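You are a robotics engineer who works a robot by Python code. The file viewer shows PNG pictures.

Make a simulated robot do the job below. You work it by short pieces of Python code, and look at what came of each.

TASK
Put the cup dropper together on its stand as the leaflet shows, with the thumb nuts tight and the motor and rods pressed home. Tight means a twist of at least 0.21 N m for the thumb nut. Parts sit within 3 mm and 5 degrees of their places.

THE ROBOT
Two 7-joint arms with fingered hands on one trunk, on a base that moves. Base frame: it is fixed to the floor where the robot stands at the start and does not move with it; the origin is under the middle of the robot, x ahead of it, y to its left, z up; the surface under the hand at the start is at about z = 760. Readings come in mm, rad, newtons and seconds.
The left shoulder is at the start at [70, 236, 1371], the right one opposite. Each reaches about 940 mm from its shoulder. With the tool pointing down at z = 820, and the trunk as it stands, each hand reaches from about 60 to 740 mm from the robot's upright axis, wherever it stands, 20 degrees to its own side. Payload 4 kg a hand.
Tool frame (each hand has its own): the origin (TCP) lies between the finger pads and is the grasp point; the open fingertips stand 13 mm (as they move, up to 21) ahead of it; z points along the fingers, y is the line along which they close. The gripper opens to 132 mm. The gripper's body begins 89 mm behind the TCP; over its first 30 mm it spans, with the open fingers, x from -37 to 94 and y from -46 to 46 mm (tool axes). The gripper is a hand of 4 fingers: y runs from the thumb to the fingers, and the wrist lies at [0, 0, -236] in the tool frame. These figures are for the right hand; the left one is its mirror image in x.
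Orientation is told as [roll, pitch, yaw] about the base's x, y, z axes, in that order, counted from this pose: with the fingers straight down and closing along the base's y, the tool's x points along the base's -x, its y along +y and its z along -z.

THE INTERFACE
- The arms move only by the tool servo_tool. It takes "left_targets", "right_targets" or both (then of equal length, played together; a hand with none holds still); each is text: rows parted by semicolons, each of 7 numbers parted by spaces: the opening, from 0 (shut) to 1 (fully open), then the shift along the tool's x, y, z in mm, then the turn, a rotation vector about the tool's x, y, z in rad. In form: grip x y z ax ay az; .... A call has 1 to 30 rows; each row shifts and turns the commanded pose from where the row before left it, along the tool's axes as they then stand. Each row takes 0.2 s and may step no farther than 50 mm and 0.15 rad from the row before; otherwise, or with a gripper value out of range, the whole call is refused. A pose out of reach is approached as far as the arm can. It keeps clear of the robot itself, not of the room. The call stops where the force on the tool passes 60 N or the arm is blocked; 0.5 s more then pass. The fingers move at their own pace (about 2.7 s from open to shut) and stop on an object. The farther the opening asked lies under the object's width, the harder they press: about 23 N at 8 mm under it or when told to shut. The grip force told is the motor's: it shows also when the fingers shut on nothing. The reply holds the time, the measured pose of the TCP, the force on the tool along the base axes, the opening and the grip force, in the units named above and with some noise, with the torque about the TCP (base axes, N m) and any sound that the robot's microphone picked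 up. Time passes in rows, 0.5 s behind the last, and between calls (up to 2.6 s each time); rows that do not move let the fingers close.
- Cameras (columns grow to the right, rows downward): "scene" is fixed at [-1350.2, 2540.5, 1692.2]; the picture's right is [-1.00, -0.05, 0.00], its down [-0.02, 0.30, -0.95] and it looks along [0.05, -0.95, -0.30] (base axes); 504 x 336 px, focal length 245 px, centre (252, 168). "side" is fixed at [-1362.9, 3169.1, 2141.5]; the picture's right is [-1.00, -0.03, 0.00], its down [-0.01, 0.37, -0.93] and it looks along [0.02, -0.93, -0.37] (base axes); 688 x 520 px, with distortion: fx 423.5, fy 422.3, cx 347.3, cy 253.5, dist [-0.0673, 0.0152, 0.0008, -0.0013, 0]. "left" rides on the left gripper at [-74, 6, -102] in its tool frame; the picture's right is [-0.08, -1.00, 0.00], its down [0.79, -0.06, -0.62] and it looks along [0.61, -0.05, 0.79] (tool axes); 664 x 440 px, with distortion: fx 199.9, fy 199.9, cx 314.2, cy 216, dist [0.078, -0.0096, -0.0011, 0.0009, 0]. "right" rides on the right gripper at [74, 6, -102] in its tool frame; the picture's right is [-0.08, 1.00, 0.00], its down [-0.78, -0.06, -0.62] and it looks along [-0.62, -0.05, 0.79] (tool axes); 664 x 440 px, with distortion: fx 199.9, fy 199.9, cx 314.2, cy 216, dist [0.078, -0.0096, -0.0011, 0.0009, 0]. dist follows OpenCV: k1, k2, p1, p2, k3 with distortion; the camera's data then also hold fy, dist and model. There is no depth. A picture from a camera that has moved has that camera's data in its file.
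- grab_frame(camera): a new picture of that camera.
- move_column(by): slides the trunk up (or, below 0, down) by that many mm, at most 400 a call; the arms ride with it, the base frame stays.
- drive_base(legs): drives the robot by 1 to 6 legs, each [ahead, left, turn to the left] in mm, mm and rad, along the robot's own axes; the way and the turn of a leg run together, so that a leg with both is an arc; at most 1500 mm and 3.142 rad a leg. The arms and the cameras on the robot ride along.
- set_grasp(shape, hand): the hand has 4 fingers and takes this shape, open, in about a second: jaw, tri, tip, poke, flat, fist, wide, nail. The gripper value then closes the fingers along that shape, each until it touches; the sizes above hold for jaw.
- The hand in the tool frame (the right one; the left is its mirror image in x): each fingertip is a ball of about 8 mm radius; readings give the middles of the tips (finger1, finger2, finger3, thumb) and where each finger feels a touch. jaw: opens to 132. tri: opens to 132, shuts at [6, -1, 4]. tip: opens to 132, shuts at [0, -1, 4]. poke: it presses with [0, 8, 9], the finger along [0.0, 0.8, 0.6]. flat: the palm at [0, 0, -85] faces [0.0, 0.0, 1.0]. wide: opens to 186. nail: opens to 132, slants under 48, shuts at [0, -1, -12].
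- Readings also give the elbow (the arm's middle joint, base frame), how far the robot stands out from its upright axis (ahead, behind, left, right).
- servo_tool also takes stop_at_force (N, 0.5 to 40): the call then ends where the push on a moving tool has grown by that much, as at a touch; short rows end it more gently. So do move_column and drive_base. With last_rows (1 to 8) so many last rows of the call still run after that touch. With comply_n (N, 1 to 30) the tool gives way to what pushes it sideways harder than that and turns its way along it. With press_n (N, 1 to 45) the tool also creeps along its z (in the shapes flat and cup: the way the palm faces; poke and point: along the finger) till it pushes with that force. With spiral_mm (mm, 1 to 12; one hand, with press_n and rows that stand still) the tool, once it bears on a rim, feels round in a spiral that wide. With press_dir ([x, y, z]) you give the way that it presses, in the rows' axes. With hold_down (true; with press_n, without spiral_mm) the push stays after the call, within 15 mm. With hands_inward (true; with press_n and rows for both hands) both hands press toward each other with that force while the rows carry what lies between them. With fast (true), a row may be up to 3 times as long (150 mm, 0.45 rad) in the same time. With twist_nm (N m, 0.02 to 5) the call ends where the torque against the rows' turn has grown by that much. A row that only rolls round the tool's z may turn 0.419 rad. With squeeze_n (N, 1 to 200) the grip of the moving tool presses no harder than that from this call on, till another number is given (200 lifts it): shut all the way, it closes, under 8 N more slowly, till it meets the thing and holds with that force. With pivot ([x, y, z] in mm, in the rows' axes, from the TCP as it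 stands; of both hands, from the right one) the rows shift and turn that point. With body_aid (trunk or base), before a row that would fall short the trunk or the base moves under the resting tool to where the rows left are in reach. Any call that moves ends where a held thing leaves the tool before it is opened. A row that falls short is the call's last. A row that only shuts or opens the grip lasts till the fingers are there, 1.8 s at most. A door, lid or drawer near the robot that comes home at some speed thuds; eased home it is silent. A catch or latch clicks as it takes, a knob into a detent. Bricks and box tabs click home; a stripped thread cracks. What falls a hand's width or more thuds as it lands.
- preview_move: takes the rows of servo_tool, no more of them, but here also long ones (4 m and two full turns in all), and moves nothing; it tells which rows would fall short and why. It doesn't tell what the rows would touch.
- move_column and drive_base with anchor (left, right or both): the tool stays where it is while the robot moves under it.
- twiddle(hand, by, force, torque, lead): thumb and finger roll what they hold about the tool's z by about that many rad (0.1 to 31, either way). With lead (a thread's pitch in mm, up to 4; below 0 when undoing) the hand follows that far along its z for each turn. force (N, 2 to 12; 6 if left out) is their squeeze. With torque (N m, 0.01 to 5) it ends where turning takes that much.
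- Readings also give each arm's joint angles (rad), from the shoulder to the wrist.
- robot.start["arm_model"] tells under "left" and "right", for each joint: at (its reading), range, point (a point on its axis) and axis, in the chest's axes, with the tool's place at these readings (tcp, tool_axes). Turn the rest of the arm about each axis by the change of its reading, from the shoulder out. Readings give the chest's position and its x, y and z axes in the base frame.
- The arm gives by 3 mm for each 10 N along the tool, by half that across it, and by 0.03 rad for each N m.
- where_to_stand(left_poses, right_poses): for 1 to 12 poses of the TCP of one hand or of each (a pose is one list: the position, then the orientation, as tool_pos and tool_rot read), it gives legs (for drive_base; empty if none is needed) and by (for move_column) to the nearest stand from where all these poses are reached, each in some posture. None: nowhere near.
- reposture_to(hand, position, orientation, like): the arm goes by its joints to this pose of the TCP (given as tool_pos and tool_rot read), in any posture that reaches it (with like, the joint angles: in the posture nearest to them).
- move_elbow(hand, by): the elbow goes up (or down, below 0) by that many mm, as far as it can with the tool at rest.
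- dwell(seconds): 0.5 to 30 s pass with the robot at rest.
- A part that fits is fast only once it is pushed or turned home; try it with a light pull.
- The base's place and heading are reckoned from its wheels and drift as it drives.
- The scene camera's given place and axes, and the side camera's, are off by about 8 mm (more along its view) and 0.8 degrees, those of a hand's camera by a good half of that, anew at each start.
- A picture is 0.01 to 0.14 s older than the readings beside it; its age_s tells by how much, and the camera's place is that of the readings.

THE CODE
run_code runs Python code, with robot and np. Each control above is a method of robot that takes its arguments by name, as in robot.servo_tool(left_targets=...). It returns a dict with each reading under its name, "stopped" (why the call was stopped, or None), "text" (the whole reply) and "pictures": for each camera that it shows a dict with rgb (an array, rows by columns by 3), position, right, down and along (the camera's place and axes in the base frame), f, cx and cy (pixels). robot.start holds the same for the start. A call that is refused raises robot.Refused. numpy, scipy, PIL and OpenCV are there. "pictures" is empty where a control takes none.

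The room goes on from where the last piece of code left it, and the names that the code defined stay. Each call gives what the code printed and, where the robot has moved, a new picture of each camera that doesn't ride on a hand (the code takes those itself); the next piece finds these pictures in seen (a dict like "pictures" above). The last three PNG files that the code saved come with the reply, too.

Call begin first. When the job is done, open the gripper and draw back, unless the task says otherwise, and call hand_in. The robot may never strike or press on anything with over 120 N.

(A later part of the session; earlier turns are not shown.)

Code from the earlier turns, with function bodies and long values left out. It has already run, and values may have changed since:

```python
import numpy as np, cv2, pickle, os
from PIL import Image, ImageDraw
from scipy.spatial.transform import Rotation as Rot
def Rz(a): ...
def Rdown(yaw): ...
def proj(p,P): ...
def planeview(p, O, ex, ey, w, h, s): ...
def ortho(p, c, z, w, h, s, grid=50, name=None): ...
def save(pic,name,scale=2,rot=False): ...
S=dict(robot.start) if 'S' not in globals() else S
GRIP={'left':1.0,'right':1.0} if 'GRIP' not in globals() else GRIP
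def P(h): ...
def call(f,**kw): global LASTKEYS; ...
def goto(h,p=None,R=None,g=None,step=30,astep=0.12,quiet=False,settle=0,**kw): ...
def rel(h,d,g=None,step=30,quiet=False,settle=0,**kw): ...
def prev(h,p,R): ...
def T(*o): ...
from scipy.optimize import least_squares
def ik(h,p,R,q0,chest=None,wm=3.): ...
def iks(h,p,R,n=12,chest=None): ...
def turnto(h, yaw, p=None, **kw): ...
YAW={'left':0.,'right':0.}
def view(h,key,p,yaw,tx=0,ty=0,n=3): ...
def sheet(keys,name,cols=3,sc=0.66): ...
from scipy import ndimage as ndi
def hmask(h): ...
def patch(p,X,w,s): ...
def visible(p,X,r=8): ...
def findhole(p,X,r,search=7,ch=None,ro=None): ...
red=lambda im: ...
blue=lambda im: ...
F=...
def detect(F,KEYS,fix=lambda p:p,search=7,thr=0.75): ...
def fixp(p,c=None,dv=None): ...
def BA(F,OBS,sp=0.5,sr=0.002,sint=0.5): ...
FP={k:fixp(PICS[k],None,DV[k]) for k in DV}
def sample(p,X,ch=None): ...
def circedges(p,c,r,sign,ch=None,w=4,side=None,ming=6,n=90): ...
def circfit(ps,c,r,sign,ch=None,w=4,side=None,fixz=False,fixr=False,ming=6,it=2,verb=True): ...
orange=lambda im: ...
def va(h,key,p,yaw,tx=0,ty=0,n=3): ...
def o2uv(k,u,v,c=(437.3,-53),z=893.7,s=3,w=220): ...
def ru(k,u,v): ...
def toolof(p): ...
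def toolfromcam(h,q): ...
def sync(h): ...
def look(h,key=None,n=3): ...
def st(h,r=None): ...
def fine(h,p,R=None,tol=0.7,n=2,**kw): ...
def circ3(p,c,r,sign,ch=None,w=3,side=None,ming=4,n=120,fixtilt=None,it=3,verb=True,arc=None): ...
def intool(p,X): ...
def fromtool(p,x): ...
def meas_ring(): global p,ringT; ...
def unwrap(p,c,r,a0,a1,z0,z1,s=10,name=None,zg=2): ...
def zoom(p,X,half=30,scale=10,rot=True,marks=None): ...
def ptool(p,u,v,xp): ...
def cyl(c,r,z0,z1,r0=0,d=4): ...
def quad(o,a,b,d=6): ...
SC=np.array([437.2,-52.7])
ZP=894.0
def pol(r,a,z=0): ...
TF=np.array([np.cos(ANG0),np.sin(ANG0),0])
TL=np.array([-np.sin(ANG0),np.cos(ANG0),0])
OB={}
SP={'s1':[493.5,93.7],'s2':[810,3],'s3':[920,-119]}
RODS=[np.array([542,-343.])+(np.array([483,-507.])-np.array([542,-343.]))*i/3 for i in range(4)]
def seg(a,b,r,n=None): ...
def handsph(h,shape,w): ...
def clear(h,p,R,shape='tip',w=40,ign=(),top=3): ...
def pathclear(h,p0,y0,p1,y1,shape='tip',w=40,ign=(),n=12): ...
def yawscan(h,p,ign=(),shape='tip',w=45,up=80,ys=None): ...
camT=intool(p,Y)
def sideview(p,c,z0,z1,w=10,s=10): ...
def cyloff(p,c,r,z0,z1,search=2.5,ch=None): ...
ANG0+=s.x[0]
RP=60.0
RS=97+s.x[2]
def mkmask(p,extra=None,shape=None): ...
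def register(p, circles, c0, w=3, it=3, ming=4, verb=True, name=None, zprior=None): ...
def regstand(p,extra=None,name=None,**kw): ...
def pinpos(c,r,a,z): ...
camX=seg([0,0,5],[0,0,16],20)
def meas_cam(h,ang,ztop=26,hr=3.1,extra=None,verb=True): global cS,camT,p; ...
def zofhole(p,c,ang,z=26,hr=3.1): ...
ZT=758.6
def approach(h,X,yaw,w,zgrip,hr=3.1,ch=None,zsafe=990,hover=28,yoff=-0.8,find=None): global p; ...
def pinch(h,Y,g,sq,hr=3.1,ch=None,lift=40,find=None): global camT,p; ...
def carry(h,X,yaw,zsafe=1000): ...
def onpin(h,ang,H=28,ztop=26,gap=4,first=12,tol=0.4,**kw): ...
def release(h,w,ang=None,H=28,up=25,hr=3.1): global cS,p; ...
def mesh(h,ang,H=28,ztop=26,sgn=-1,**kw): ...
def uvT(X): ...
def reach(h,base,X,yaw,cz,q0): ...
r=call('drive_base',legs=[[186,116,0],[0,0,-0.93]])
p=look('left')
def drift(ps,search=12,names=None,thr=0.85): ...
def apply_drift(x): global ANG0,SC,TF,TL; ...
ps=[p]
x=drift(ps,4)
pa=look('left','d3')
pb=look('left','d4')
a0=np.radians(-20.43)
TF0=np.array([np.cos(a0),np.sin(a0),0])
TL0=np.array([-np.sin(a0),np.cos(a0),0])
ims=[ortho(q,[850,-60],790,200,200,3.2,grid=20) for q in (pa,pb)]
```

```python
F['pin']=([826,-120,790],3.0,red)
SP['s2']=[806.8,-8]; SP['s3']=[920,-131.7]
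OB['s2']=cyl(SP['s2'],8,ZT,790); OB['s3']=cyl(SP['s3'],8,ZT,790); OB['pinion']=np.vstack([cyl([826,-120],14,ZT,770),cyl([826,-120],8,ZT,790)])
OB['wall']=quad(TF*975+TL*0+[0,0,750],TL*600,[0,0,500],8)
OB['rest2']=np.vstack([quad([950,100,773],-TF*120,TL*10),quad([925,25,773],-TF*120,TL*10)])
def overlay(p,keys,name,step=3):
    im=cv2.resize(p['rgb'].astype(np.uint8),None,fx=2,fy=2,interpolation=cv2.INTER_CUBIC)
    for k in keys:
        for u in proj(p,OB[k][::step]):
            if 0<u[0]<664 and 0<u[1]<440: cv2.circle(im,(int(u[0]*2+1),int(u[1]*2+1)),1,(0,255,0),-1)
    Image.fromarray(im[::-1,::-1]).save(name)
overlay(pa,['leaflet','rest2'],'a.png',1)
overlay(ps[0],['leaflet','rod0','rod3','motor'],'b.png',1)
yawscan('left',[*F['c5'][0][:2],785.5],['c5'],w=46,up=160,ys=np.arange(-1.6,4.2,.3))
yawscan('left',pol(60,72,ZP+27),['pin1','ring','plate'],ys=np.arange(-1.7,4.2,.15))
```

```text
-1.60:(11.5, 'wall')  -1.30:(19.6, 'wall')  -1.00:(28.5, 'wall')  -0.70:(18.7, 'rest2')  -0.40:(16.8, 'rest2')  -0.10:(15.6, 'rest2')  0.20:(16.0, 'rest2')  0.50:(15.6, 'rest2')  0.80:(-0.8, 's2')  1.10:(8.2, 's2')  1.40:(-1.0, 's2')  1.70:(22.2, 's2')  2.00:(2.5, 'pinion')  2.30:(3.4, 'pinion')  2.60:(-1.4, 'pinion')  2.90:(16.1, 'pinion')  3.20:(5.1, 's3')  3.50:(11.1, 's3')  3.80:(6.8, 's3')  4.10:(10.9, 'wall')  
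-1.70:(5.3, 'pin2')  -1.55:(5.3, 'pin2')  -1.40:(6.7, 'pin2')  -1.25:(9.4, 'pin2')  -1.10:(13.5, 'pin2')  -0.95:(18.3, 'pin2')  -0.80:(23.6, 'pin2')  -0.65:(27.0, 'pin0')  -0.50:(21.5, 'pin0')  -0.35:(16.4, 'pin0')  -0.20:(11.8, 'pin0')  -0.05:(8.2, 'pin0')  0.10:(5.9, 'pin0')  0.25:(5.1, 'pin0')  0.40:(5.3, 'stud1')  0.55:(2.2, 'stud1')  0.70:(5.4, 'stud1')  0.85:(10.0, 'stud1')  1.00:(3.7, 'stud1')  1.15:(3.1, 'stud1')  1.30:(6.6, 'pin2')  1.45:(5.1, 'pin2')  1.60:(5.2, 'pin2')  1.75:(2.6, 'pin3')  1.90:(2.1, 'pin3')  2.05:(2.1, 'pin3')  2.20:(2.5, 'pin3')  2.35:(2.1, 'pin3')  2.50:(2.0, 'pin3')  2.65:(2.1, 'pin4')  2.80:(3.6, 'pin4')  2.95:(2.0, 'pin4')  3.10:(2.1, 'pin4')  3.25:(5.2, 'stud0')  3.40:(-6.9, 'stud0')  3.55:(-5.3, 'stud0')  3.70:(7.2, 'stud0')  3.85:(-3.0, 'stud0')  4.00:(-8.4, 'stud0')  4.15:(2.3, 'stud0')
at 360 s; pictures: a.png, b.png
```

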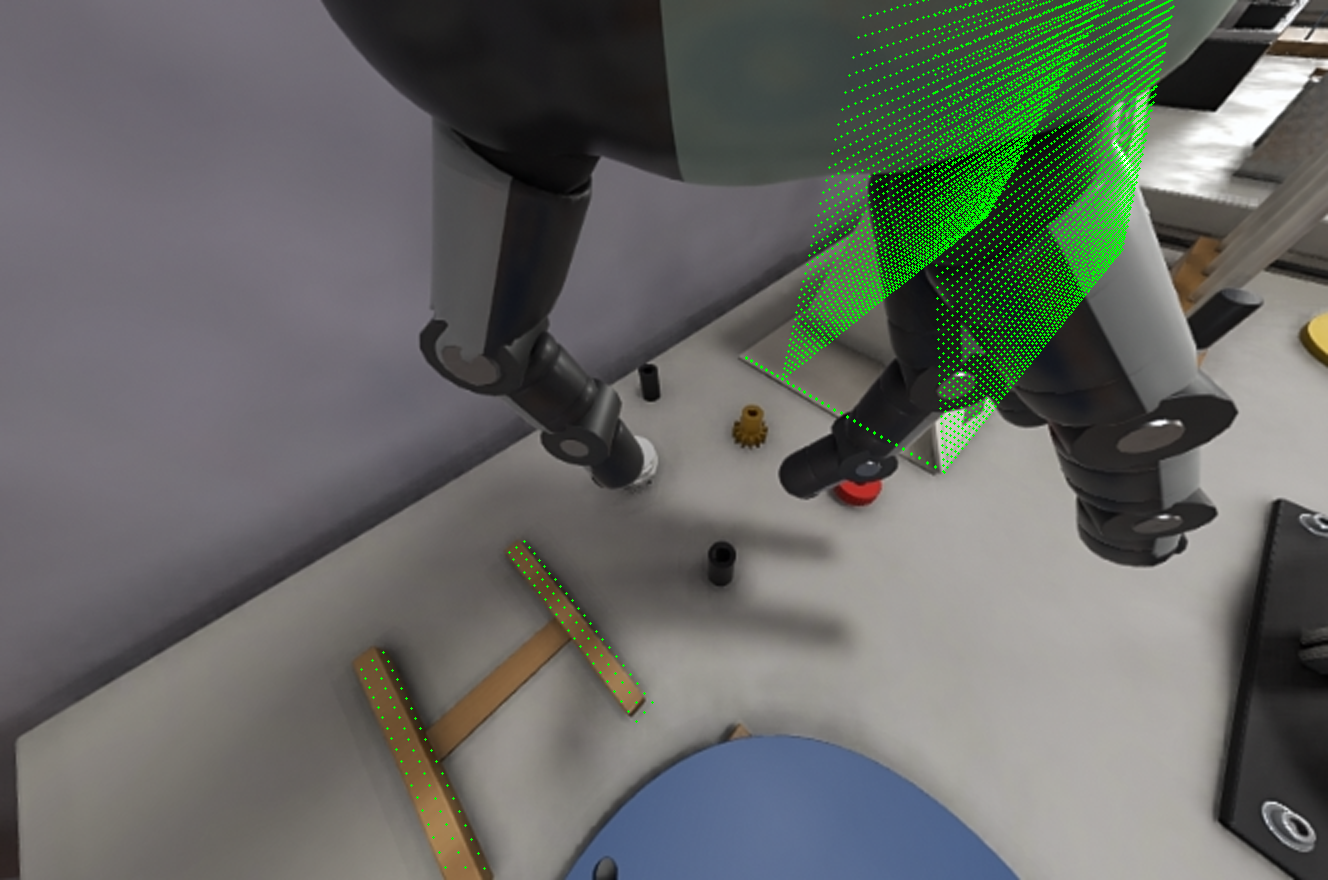

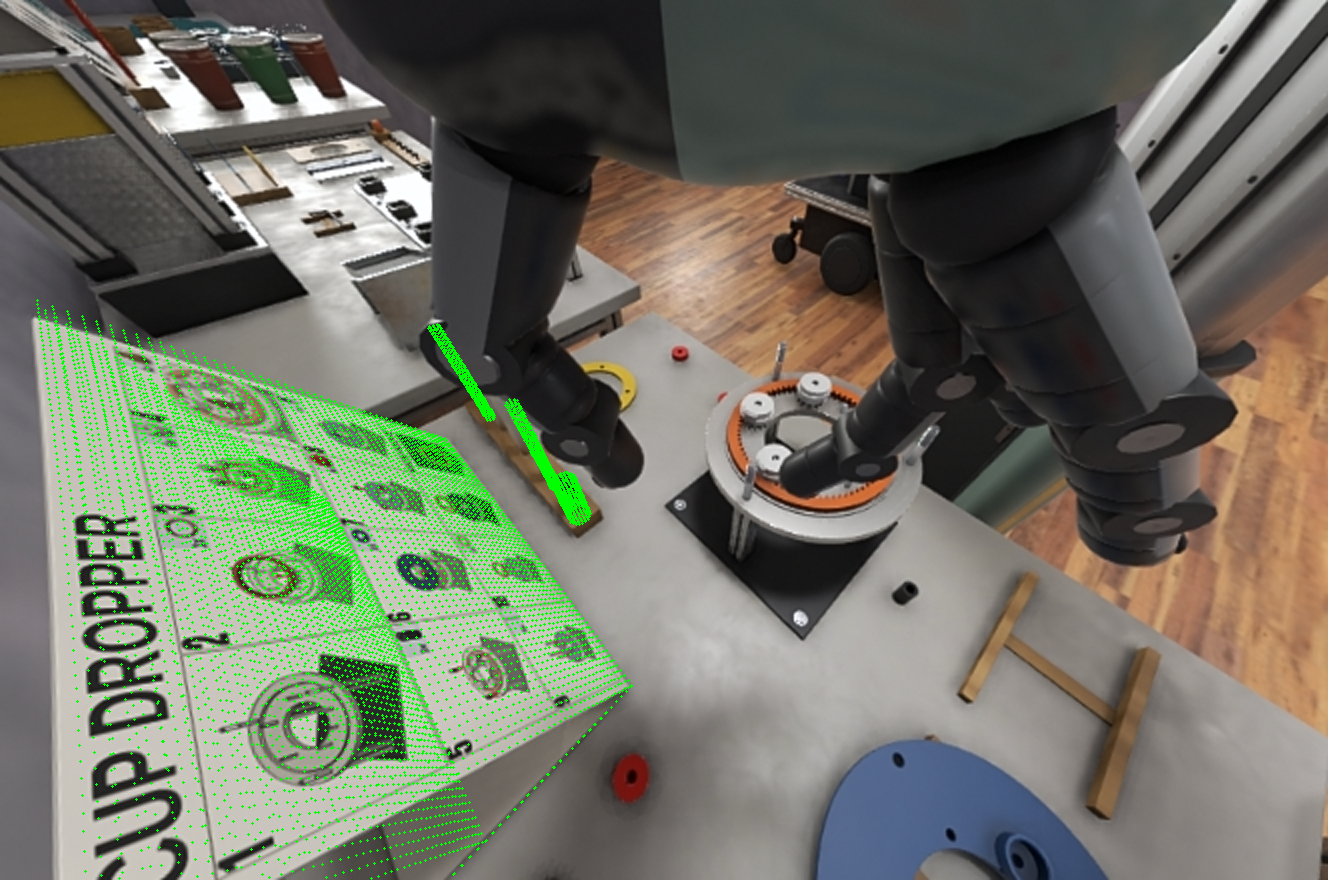

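```python
turnto('left',1.7,[820,10,900],quiet=True)
r=call('move_column',by=-110,anchor='left'); print(S['chest position'],S['stopped']); st('right'); sync('left')
print(pathclear('left',P('left'),1.7,[*F['c5'][0][:2],880],1.7))
Y=approach('left',F['c5'][0],1.7,46,785.0,zsafe=880)
print(S['left_joint angles'])
save(p,'a.png',rot=True)
```

```text
[187.4, 110.6, 1307.6] None
r t=365 pos [ 139.4 -388.4 1000.8] rpy [ 0.006 -0.001 -0.645] F [ 0.3 -0.1  0.3] M [-0.01  0.01  0.02] w 44.4 ff 0.0  
(66.4, 'wall')
seen [893.608 -52.587 786.448] q 0.95
l t=370 pos [890.8 -53.3 786.2] rpy [0.001 0.004 1.696] F [ 0.3  0.8 -0.5] M [0.02 0.02 0.  ] w 46.6 ff 0.0  
in tool [-0.05 -0.71 -1.56] q 0.96
[1.435, 0.887, -2.091, 1.157, -0.951, 0.155, -0.154]
at 370 s; pictures: scene, side, a.png
```

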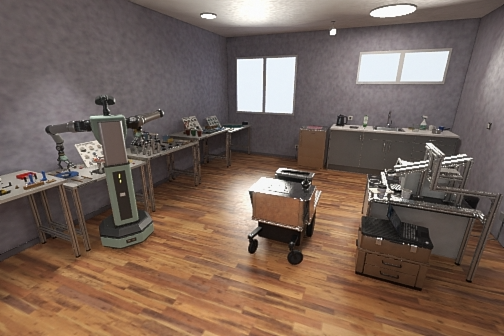

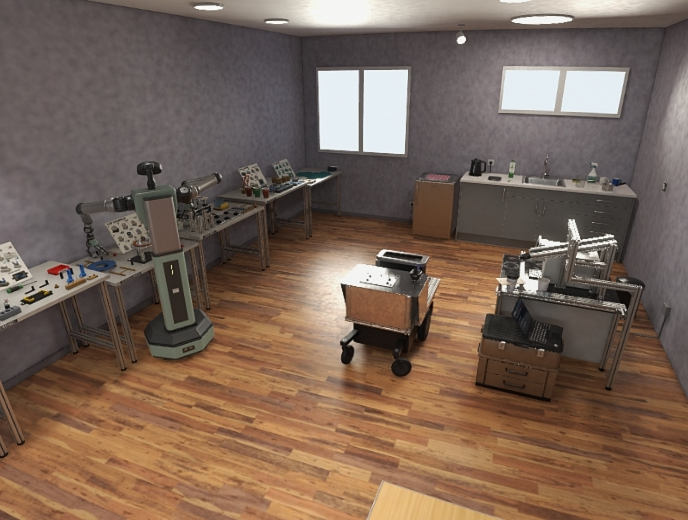

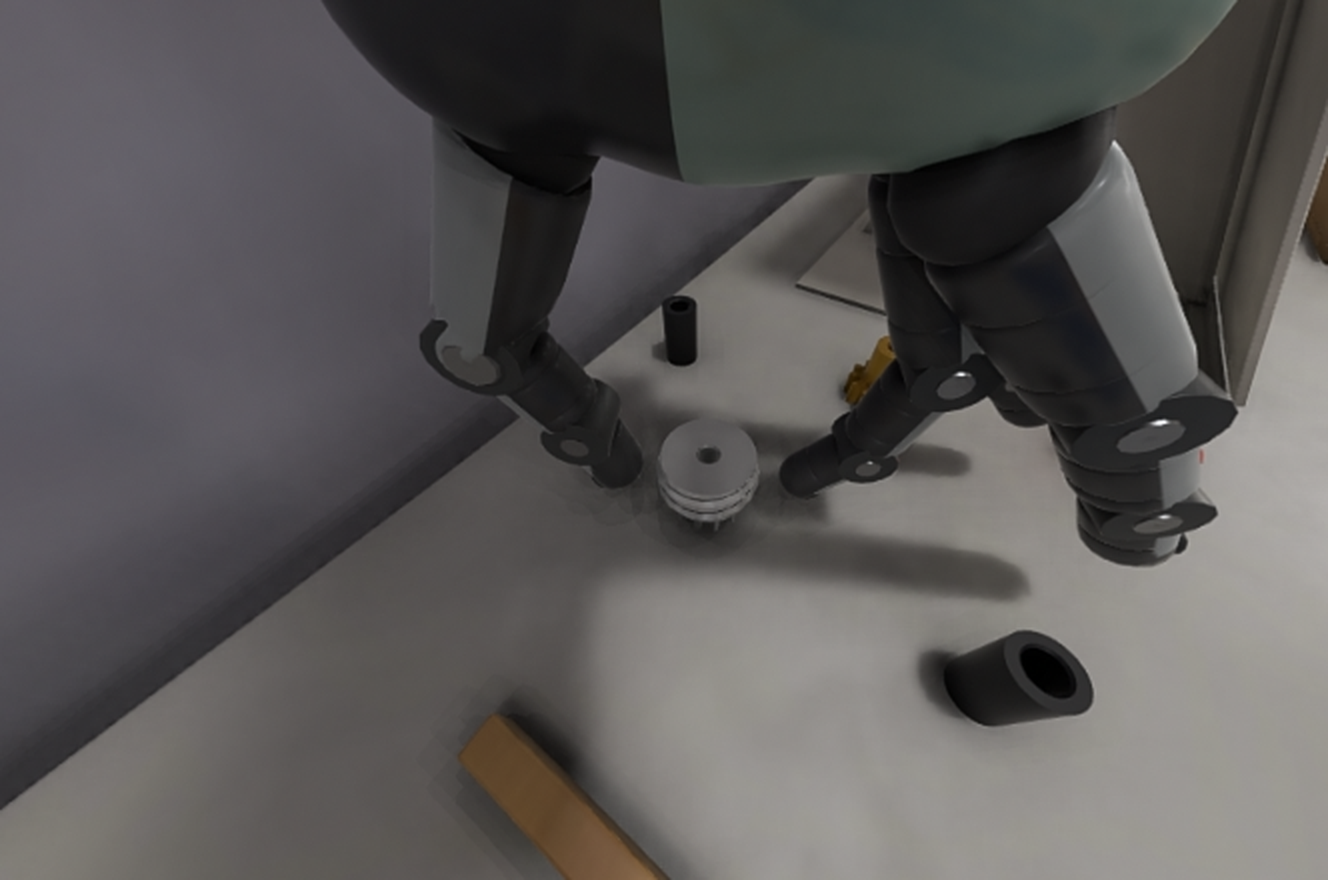

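```python
pinch('left',Y,0.15,8)
del OB['c5']; F.pop('c5')
rel('left',[0,0,40],quiet=True); goto('left',[720,40,880],quiet=True)
r=call('move_column',by=140); print(S['chest position'],S['stopped']); sync('left'); st('left')
turnto('left',0.4,[600,20,1000],quiet=True)
prev('left',pol(RP,72,975),Rdown(-0.95))
```

```text
l t=372 pos [890.9 -53.4 786.4] rpy [-0.001  0.003  1.701] F [-0.6  0.2 -0.1] M [ 0.   -0.02  0.02] w 30.0 ff 8.3  {'left_touch': [None, [0.3, 17.1, 5.1], None, [0.4, -15.3, 3.0]], 'left_mean force': [-0.11, 0.09, -0.03]}
gripped [-0.03  0.54 -1.32] q 0.96
l t=373 pos [890.9 -53.4 824.8] rpy [-0.001  0.003  1.701] F [-0.4  0.4 -0.5] M [-0.02  0.    0.  ] w 30.0 ff 7.9  {'left_touch': [None, [0.2, 16.1, 4.6], None, [0.1, -16.6, 2.0]]}
lifted [-0.07  0.47 -1.32] q 0.96
[187.0, 110.2, 1446.2] None
l t=378 pos [ 721.    39.2 1019.5] rpy [-0.001  0.003  1.698] F [-0.6  0.  -0.4] M [-0.04  0.01  0.03] w 30.0 ff 7.4  {'left_touch': [None, [-0.2, 16.9, 5.0], None, [-0.1, -17.0, 3.3]]}
every row is in reach
left fingertips at the last pose, as now bent (base frame): [[547.0, 15.0, 970.0], [489.0, 1.0, 968.0], [521.0, 53.0, 969.0], [451.0, -26.0, 970.0]]
at 381 s; pictures: scene, side
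```

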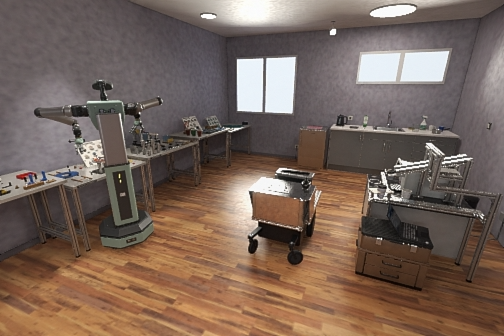

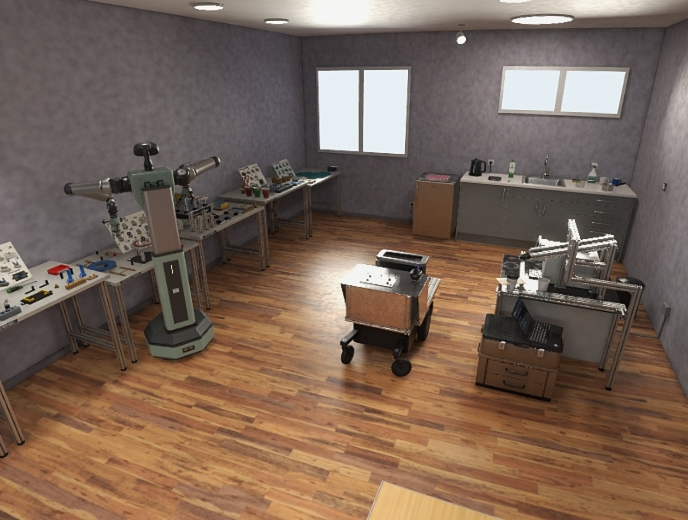

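```python
carry('left',pol(RP,72,975),-0.95,zsafe=990)
p=look('left'); cS=regstand(p,camX,'a.png')
for a in (0,144,216,288):
    print(a,end=' '); zofhole(p,cS,a,28)
for a in (0,120,240):
    X=pinpos(cS,RS,a,0); print('stud',a,cyloff(p,X,4,cS[2]+6,cS[2]+26))
print('pin',cyloff(p,pinpos(cS,RP,72,0),3,cS[2]+4,cS[2]+20))
```

```text
reg [432.57 -57.91 894.05] n [82, 111] med 0.13
0 height over plate 28.20 lateral [ 0.07 -0.5 ] q 0.64
144 height over plate 31.46 lateral [-0.69 -1.19] q 0.30
216 height over plate 28.00 lateral [0.01 0.44] q 0.96
288 height over plate 28.38 lateral [ 0.12 -0.25] q 0.88
stud 0 (np.float64(0.36000000000000254), array([-0.915, -0.403,  0.   ]), np.float64(8.86398224907926))
stud 120 (np.float64(0.14000000000000234), array([0.756, 0.655, 0.   ]), np.float64(0.8023507246831686))
stud 240 (np.float64(0.3400000000000025), array([-0.261,  0.965,  0.   ]), np.float64(2.521170117800719))
pin (np.float64(0.24000000000000243), array([0.816, 0.578, 0.   ]), np.float64(3.511382517932764))
at 385 s; pictures: scene, side, a.png
```

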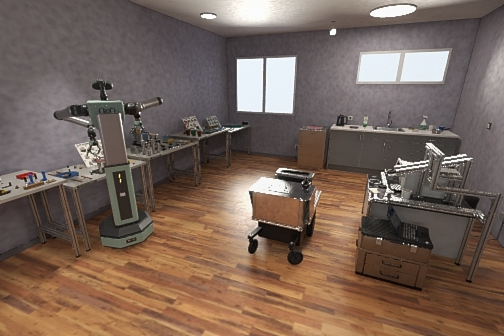

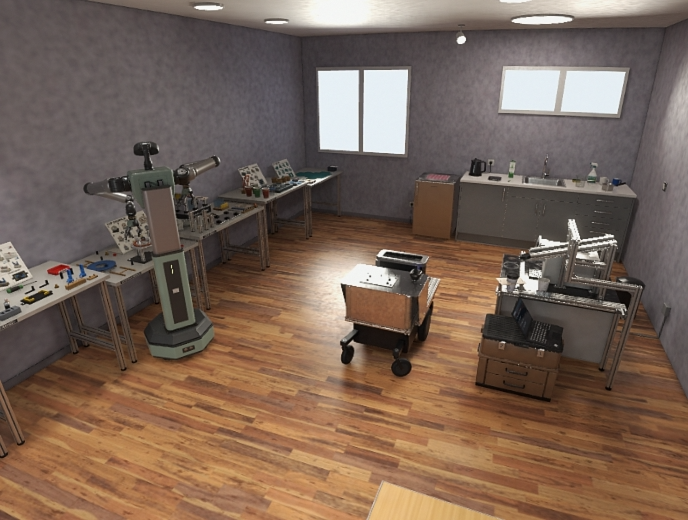

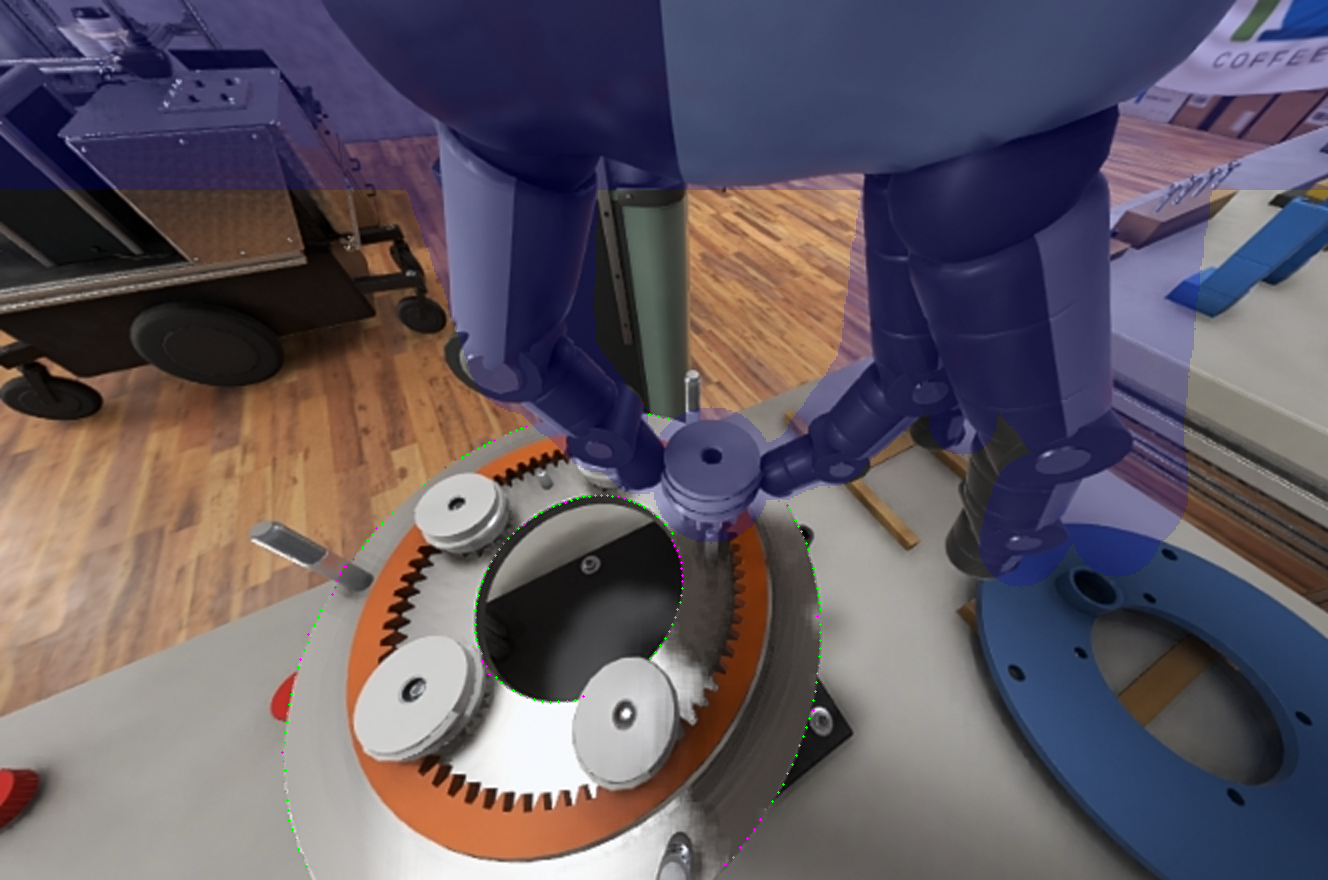

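```python
ANG0-=np.radians(0.2)
r,d=onpin('left',72,tol=0.6)
if not r['stopped']: left=mesh('left',72)
regstand(p,camX,'a.png')
```

```text
reg [432.56 -57.91 894.05] n [82, 111] med 0.13
in hand [-0.04  0.14 -1.33] q 0.95 pintop-parttop [  1.65   0.88 -54.99] rpy [ 0.005 -0.001 -0.953]
reg [434.19 -55.92 893.81] n [64, 115] med 0.13
in hand [-0.05  0.21 -1.33] q 0.96 pintop-parttop [ -0.19  -0.2  -32.27] rpy [ 0.007 -0.    -0.954]
l t=390 pos [472.5 -12.8 934.6] rpy [ 0.005 -0.002 -0.956] F [0.2 0.2 0.2] M [ 0.01 -0.04 -0.03] w 29.9 ff 8.3  {'left_touch': [None, [-0.3, 17.2, 4.2], None, [0.6, -17.1, 3.3]]}
reg [433.69 -57.97 894.74] n [58, 121] med 0.09
in hand [ 0.03  0.13 -1.33] q 0.96 pintop-parttop [  0.09  -0.3  -15.36] rpy [ 0.006 -0.003 -0.953]
in hand [ 0.03  0.13 -1.33] q 0.96 pintop-parttop [  0.09  -0.3  -15.36] rpy [ 0.006 -0.003 -0.953]
l t=392 pos [472.8 -12.2 930.4] rpy [ 0.005 -0.002 -0.956] F [-0.3  0.9  1. ] M [ 0.04  0.02 -0.02] w 29.9 ff 7.8 | STOP: stopped in row 7 (left hand): the force on the tool changed by as much as was asked; the commanded pose now li {'left_touch': [None, [0.4, 18.0, 5.3], None, [0.5, -17.3, 3.1]]}
in hand [ 0.32 -0.26 -1.33] q 0.93 pintop-parttop [  0.67   0.15 -10.74] rpy [ 0.007 -0.003 -0.954]
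l t=393 pos [472.7 -12.2 930.2] rpy [ 0.001  0.003 -0.852] F [-0.3  0.5  1.4] M [ 0.03 -0.03 -0.02] w 29.9 ff 8.1  {'left_touch': [None, [-0.1, 16.8, 5.5], None, [-0.6, -17.2, 3.3]]}
l t=394 pos [472.3 -11.9 928.4] rpy [ 0.004  0.    -0.753] F [-0.1 -0.1  0.8] M [0.02 0.   0.06] w 29.9 ff 8.0  {'left_touch': [None, [0.4, 16.5, 5.0], None, [0.7, -16.5, 3.3]]}
l t=395 pos [473.7 -11.9 927.8] rpy [ 0.003  0.001 -0.649] F [0.3 0.8 0.1] M [ 0.01  0.03 -0.03] w 29.9 ff 7.6  {'left_touch': [None, [-0.2, 16.8, 5.5], None, [-0.1, -16.0, 3.8]]}
l t=396 pos [472.1 -13.2 925.1] rpy [ 0.001 -0.002 -0.554] F [-0.7  2.2 -0.1] M [ 0.02  0.   -0.01] w 29.9 ff 8.0  {'left_touch': [None, [0.2, 17.2, 5.4], None, [0.2, -17.0, 2.8]]}
in hand [ 0.4   0.04 -1.33] q 0.92 pintop-parttop [ 0.41  0.41 -5.39] rpy [ 0.002 -0.002 -0.552]
l t=398 pos [472.  -13.1 920.3] rpy [ 0.001 -0.002 -0.554] F [0.4 1.  1.6] M [ 0.04  0.01 -0.01] w 29.9 ff 8.4 | STOP: stopped in row 6 (left hand): the force on the tool changed by as much as was asked; the commanded pose now li {'left_touch': [None, [-0.5, 17.0, 4.1], None, [-0.3, -17.1, 2.8]]}
in hand [ 1.09  0.03 -1.33] q 0.94 pintop-parttop [ 1.11 -0.11 -0.85] rpy [ 0.    -0.003 -0.554]
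left to go -1.2
reg [433.15 -57.   895.65] n [45, 150] med 0.11
at 398 s; pictures: scene, side, a.png
```

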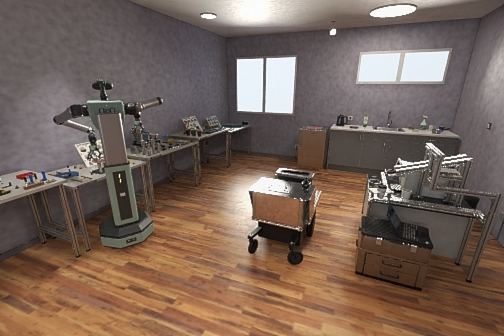

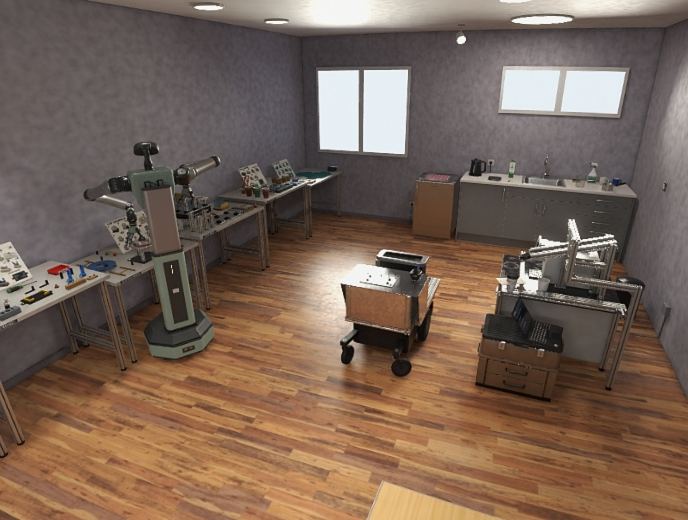

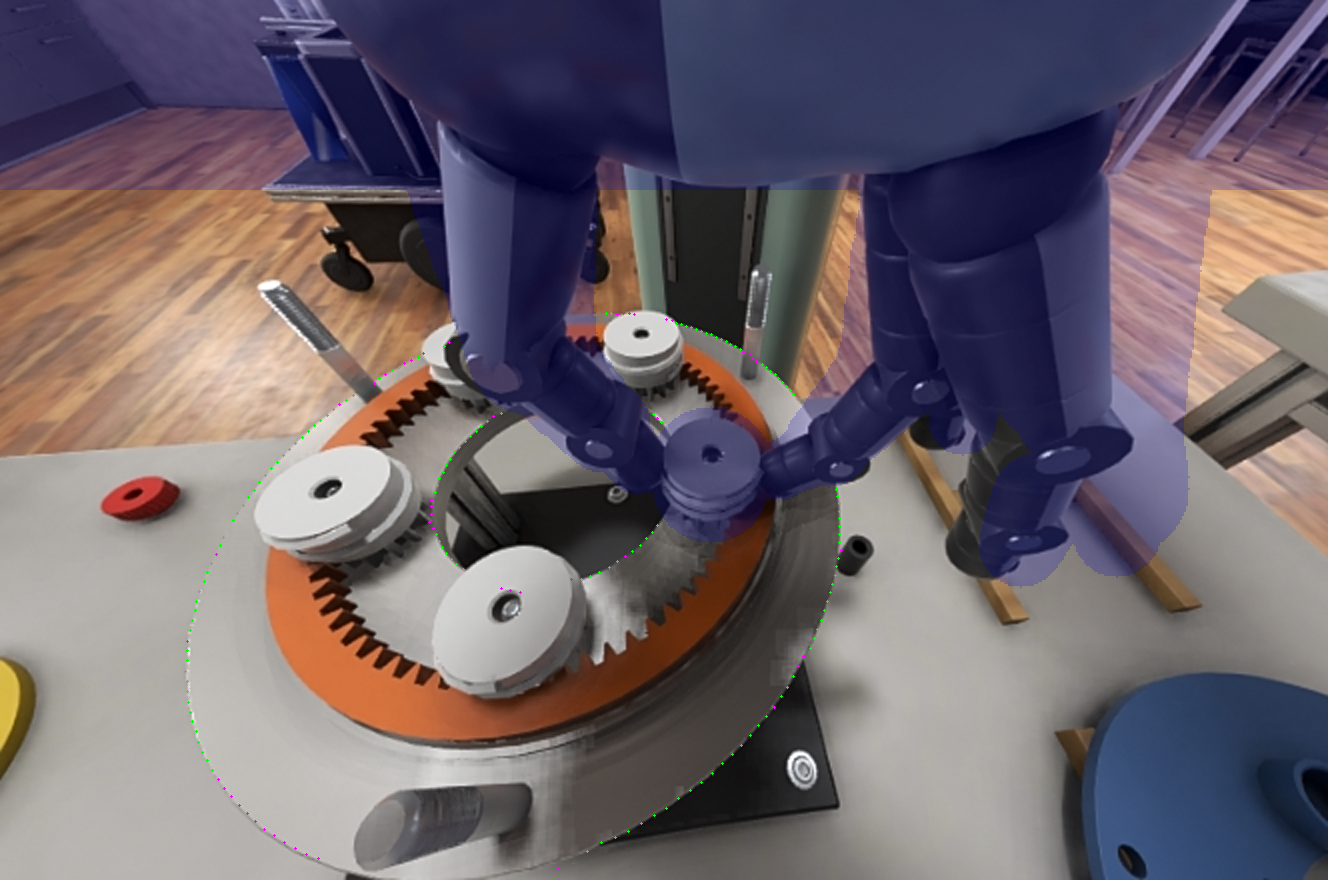

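```python
release('left',44,72)
OB['pin1']=cyl(pol(60,72),18,ZP,ZP+28); F['m1']=(list(pol(RP,72,ZP+28)),3.1,None)
rel('left',[0,0,45],quiet=True)
TILT={'left':np.eye(3),'right':np.eye(3)}
def Rh(h,yaw): return Rdown(yaw)@TILT[h]
def tilt(h,ay=0,ax=0): TILT[h]=Rot.from_rotvec([ax,ay,0]).as_matrix()
def bad(r): return r['stopped'] or any('out of reach' in k for k in r)
def turnto(h,yaw,p=None,**kw):
    y0=YAW[h]; p0=P(h); p=p0 if p is None else np.array(p,float)
    n=max(1,int(np.ceil(abs(yaw-y0)/2.0)))
    for i in range(1,n+1):
        r=goto(h,p0+(p-p0)*i/n,Rh(h,y0+(yaw-y0)*i/n),astep=0.145,**kw)
        if bad(r):
            YAW[h]+=(S[h+'_tool_rot'][2]-YAW[h]+np.pi)%(2*np.pi)-np.pi; st(h); raise RuntimeError('turnto fell short')
    YAW[h]=yaw
    return r
def approach(h,X,yaw,w,zgrip,hr=3.1,ch=None,zsafe=990,hover=28,yoff=-0.5,find=None):
    global p
    X=np.array(X,float); GRIP[h]=w/132
    if P(h)[2]<zsafe-5: goto(h,[*P(h)[:2],zsafe],quiet=True)
    r=turnto(h,yaw,[X[0],X[1],zsafe],quiet=True)
    sync(h)
    if zsafe>zgrip+hover+40:
        r=goto(h,[X[0],X[1],zgrip+hover+30],Rh(h,yaw),quiet=True,step=25)
        if bad(r): st(h); raise RuntimeError('down')
    sync(h); r=goto(h,[X[0],X[1],zgrip+hover],Rh(h,yaw),quiet=True,step=10,settle=1,stop_at_force=4)
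    if bad(r): st(h); raise RuntimeError('down2')
    find=find or (lambda p: findhole(p,X,hr,6,ch)[:2])
    p=look(h); Y,q=find(p); print('seen',Y,'q %.2f'%q)
    if q<0.7: raise RuntimeError('not seen')
    d=Y-fromtool(p,[0,yoff,4.5]); d[2]=zgrip-P(h)[2]
    rel(h,[d[0],d[1],0],quiet=True)
    r=rel(h,[0,0,d[2]],step=5,stop_at_force=4,settle=1)
    p=look(h); Y,q=find(p); print('part - pinch point',(Y-fromtool(p,[0,yoff,4.5])).round(2),'in tool',intool(p,Y).round(2),'q %.2f'%q)
    return Y
def carry(h,X,yaw,zsafe=1000):
    sync(h); r=goto(h,[*P(h)[:2],zsafe],quiet=True,step=20)
    r=turnto(h,yaw,[X[0],X[1],zsafe],quiet=True,step=25)
    sync(h); r=goto(h,X,Rh(h,yaw),quiet=True,step=10,settle=1)
    if bad(r): st(h); raise RuntimeError('down')
_hs=handsph
def handsph(h,shape,w):
    o=_hs(h,shape,w)
    if shape in('tip','nail'): o=np.vstack([o]+[seg([x,82,0],[x,72,-22],9) for x in(-23,23)]+[seg([x,82,0],[x,101,-12],9) for x in(-23,23)])
    return o
def yawscan(h,p,ign=(),shape='tip',w=45,up=80,ys=None):
    for y in ys:
        c=min(clear(h,np.array(p)+[0,0,dz],Rh(h,y),shape,w,ign,1)[0] for dz in (0,up/2,up))
        print('%.2f:%s'%(y,c),end='  ')
    print()
tilt('left',0.15); print(Rh('left',1.2)[:,2])
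yawscan('left',[826,-120,788],['pinion'],w=30,up=100,ys=np.arange(0.3,2.2,.15))
print(clear('left',[826,-120,788],Rh('left',0.9),'tip',30,['pinion'],5))
yawscan('left',pol(60,180,ZP+29),['pins','ring','plate'],w=26,ys=np.arange(0.75,1.7,.15))
```

```text
reg [433.9  -57.3  894.29] n [56, 178] med 0.13
height over plate 28.36 lateral [-0.27 -0.49] q 0.93
[-0.054 -0.139 -0.989]
0.30:(0.7, 's2')  0.45:(-1.7, 's2')  0.60:(7.5, 's2')  0.75:(12.3, 'n3')  0.90:(8.0, 'n3')  1.05:(8.1, 'n3')  1.20:(8.0, 'n3')  1.35:(3.9, 'n3')  1.50:(1.3, 'n3')  1.65:(-5.2, 'leaflet')  1.80:(-6.7, 'leaflet')  1.95:(-6.7, 'leaflet')  2.10:(-10.8, 'leaflet')  
[(8.0, 'n3'), (32.6, 'leaflet'), (35.3, 's2'), (45.5, 's3'), (85.5, 'cover')]
0.75:(-1.7, 'pin3')  0.90:(1.8, 'pin3')  1.05:(5.2, 'pin3')  1.20:(8.5, 'pin3')  1.35:(6.3, 'pin2')  1.50:(2.7, 'pin2')  1.65:(-1.0, 'pin2')
at 402 s; pictures: scene, side
```

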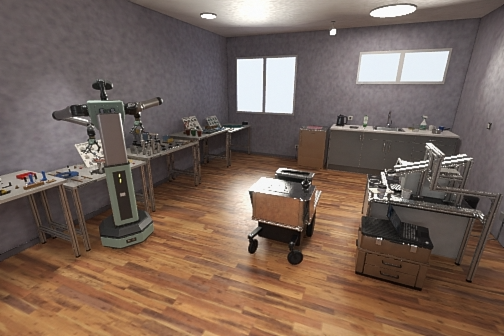

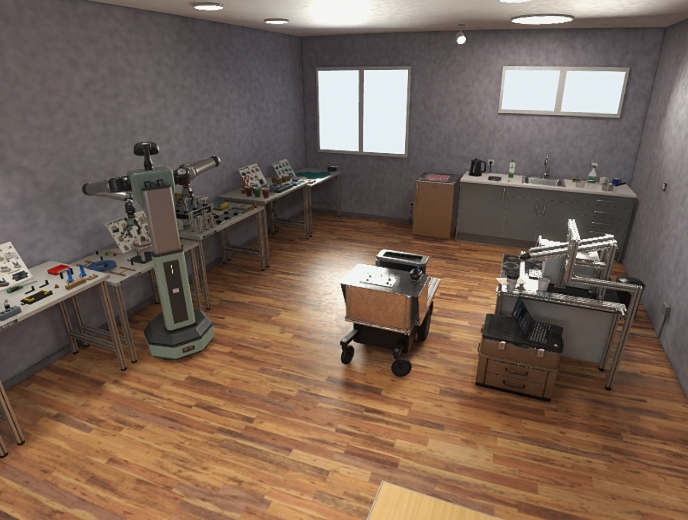

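```python
tilt('left',0); turnto('left',0.3,[600,20,1010],quiet=True)
tilt('left',0.15); GRIP['left']=30/132
turnto('left',0.85,[720,10,1000],quiet=True)
r=call('move_column',by=-130); print(S['chest position'],S['stopped']); sync('left'); st('left')
turnto('left',0.85,[790,-70,850],quiet=True,stop_at_force=5)
turnto('left',0.85,[812,-118,822],settle=1,stop_at_force=5)
p=look('left','pin1',6); Y,q,im=findhole(p,F['pin'][0],3,6,red); print(Y,q)
Image.fromarray(np.hstack([zoom(p,Y-[0,0,10],25,12),cv2.resize(patch(p,Y,30,20),(600,600))])).save('a.png')
save(p,'b.png',rot=True)
```

```text
[186.3, 111.2, 1317.2] None
l t=407 pos [718.1   9.6 869.4] rpy [-0.003  0.146  0.845] F [-0.7 -0.6 -0.3] M [-0.05  0.02 -0.01] w 29.9 ff 0.0  
l t=415 pos [ 812.  -117.7  820.8] rpy [0.    0.146 0.853] F [-0.2 -0.4  0.4] M [-0.04  0.02 -0.03] w 29.9 ff 0.0  
[ 828.413 -120.902  790.   ] 0.93675965
at 415 s; pictures: scene, side, a.png, b.png
```

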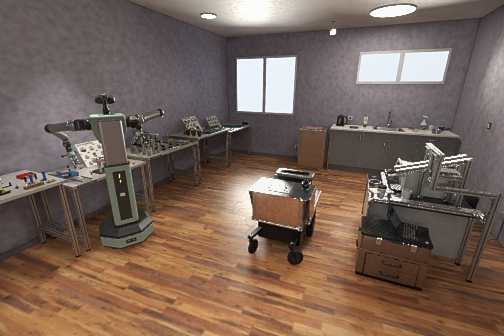

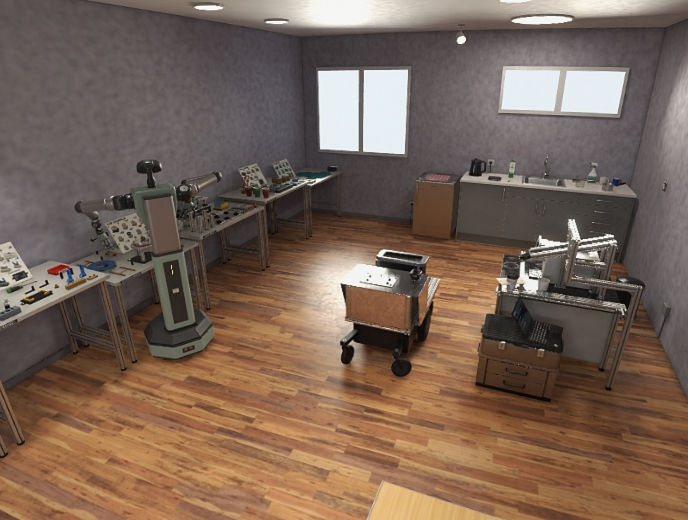

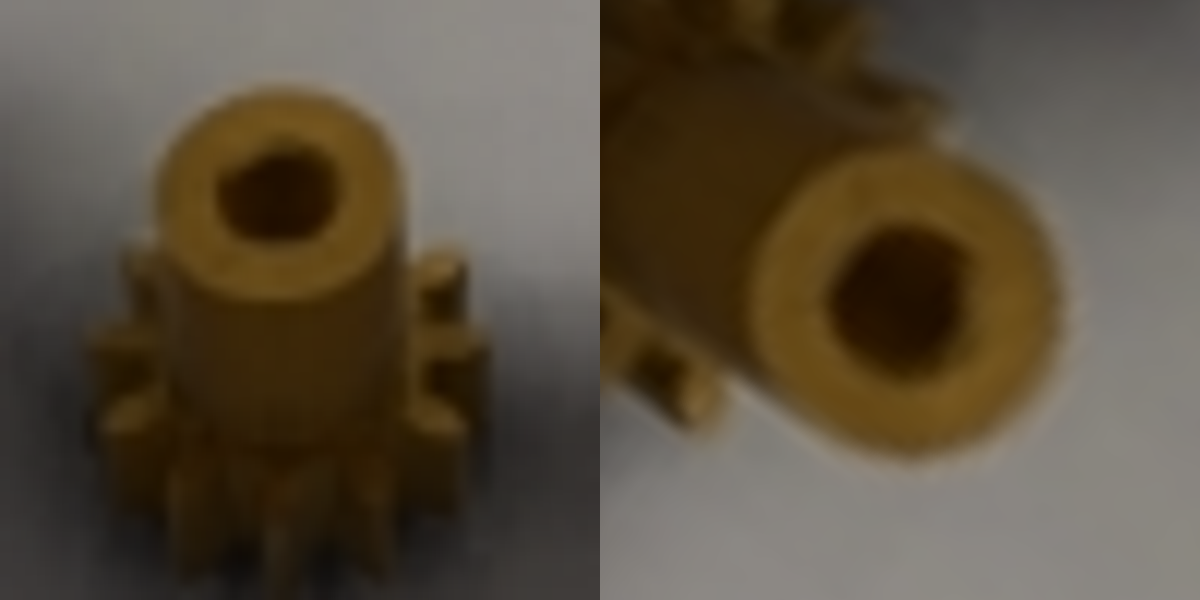

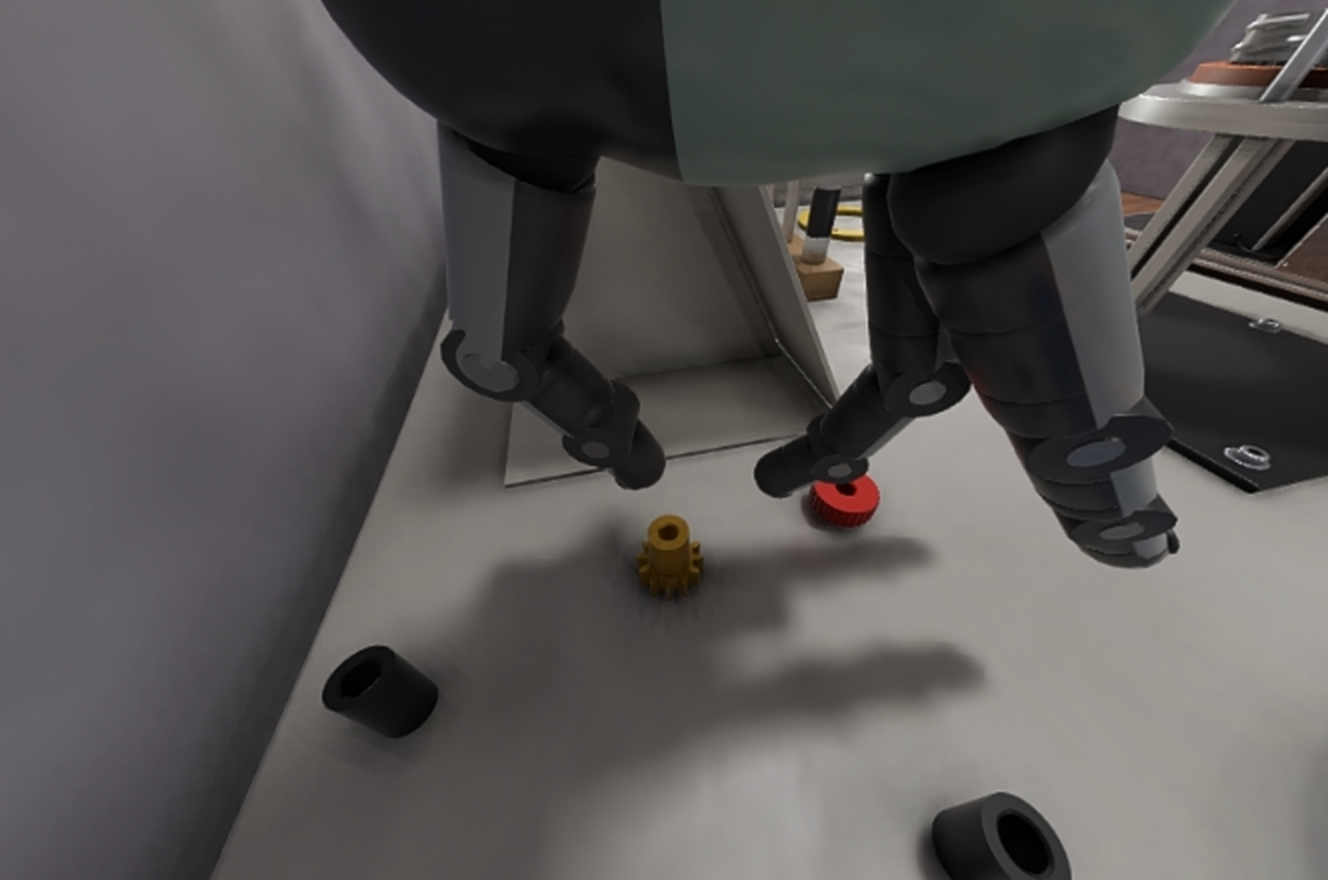

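```python
brass=lambda im: im[...,0]-im[...,2]
for q in (pa,pb,p): q['mask']=None
xh=circfit([pa,pb,p],[827,-120.3,790],8,-1,brass,w=2.5,side=1,ming=2)
def findcirc(p,X,r,sign,ch,side=1,w=2.5,ming=2):
    m=p.get('mask'); p['mask']=None
    x=circfit([p],X,r,sign,ch,w=w,side=side,fixz=True,fixr=True,ming=ming,it=3,verb=False); p['mask']=m
    return x[:3]
def findpin(p,X):
    Y,q,_=findhole(p,X,3.4,6,red); Z=findcirc(p,Y,7.9,0,None,side=None,w=1.5); print('   hole-outer',(Y-Z).round(2)); return Z,q
F['pin']=([827.5,-120.5,789.6],3.4,red)
Y=approach('left',F['pin'][0],0.85,28,787.5,zsafe=815,hover=25,find=lambda p:findpin(p,F['pin'][0]))
Image.fromarray(zoom(p,Y-[0,0,10],50,9)).save('a.png')
```

```text
circle [ 827.306 -122.703  787.454    7.741] n 142 med res 0.17
   hole-outer [0.08 0.29 0.  ]
seen [ 828.317 -121.05   789.6  ] q 0.95
l t=418 pos [ 829.1 -119.9  787.8] rpy [0.003 0.158 0.844] F [-0.1  0.   0. ] M [-0.01 -0.01 -0.03] w 28.7 ff 0.2  
   hole-outer [0.06 0.05 0.  ]
part - pinch point [0.28 0.05 7.3 ] in tool [ 0.93 -0.65 -2.74] q 0.97
at 418 s; pictures: scene, side, a.png
```

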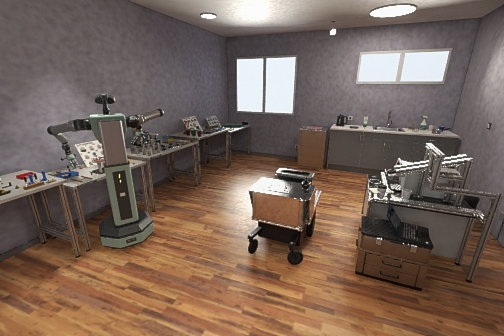

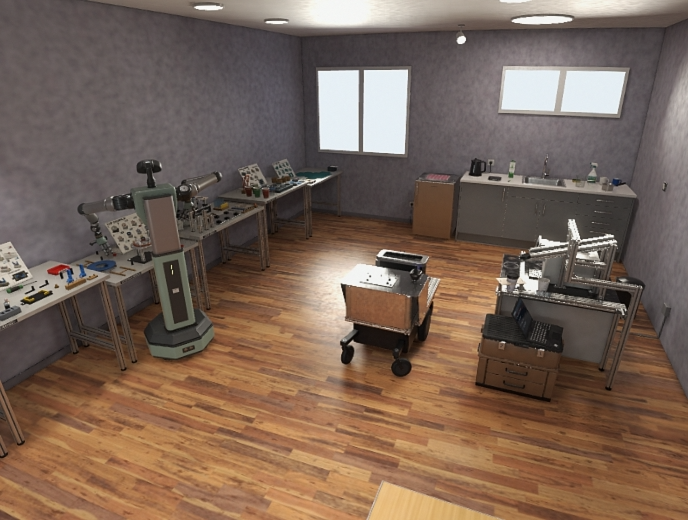

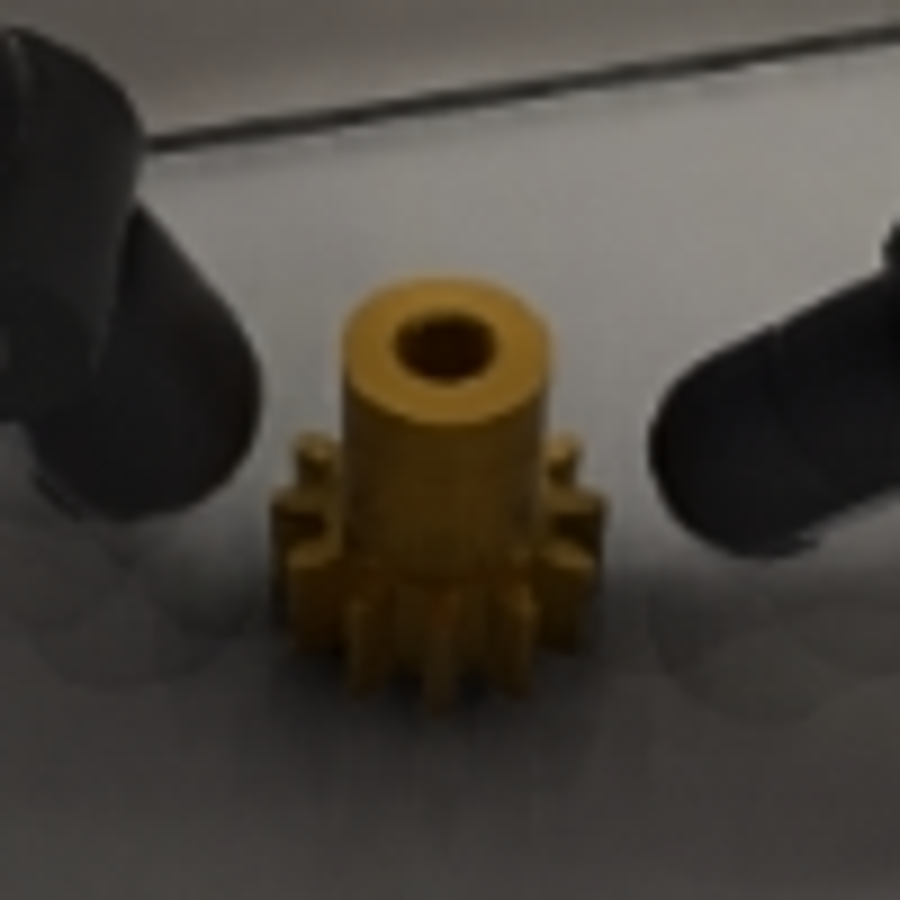

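```python
v=p['position']-Y; a=np.arctan2(v[1],v[0])
Image.fromarray(unwrap(p,Y,14,a-.7,a+.7,752,792,16)).save('a.png')
pinch('left',Y,0.03,8,find=findpin)
Image.fromarray(zoom(p,fromtool(p,camT)-[0,0,10],50,9)).save('b.png')
```

```text
l t=420 pos [ 829.3 -119.9  788. ] rpy [0.001 0.158 0.844] F [-0.4  0.2  0.1] M [ 0.   -0.04  0.  ] w 12.8 ff 7.2  {'left_touch': [None, [1.7, 5.6, 4.5], None, [2.4, -7.6, 3.2]], 'left_mean force': [-0.15, -0.12, -0.06]}
   hole-outer [-0.34  0.18  0.  ]
gripped [ 4.51 -1.52 -1.96] q 0.94
l t=422 pos [ 828.6 -121.5  827. ] rpy [0.008 0.152 0.847] F [-1.  -0.4 -0.7] M [-0.01 -0.02  0.  ] w 11.0 ff 8.3  {'left_touch': [None, [2.4, 4.5, 4.8], None, [2.9, -7.8, 4.0]]}
   hole-outer [0.61 0.53 0.  ]
lifted [ 5.1  -0.47 -1.86] q 0.91
at 422 s; pictures: scene, side, a.png, b.png
```

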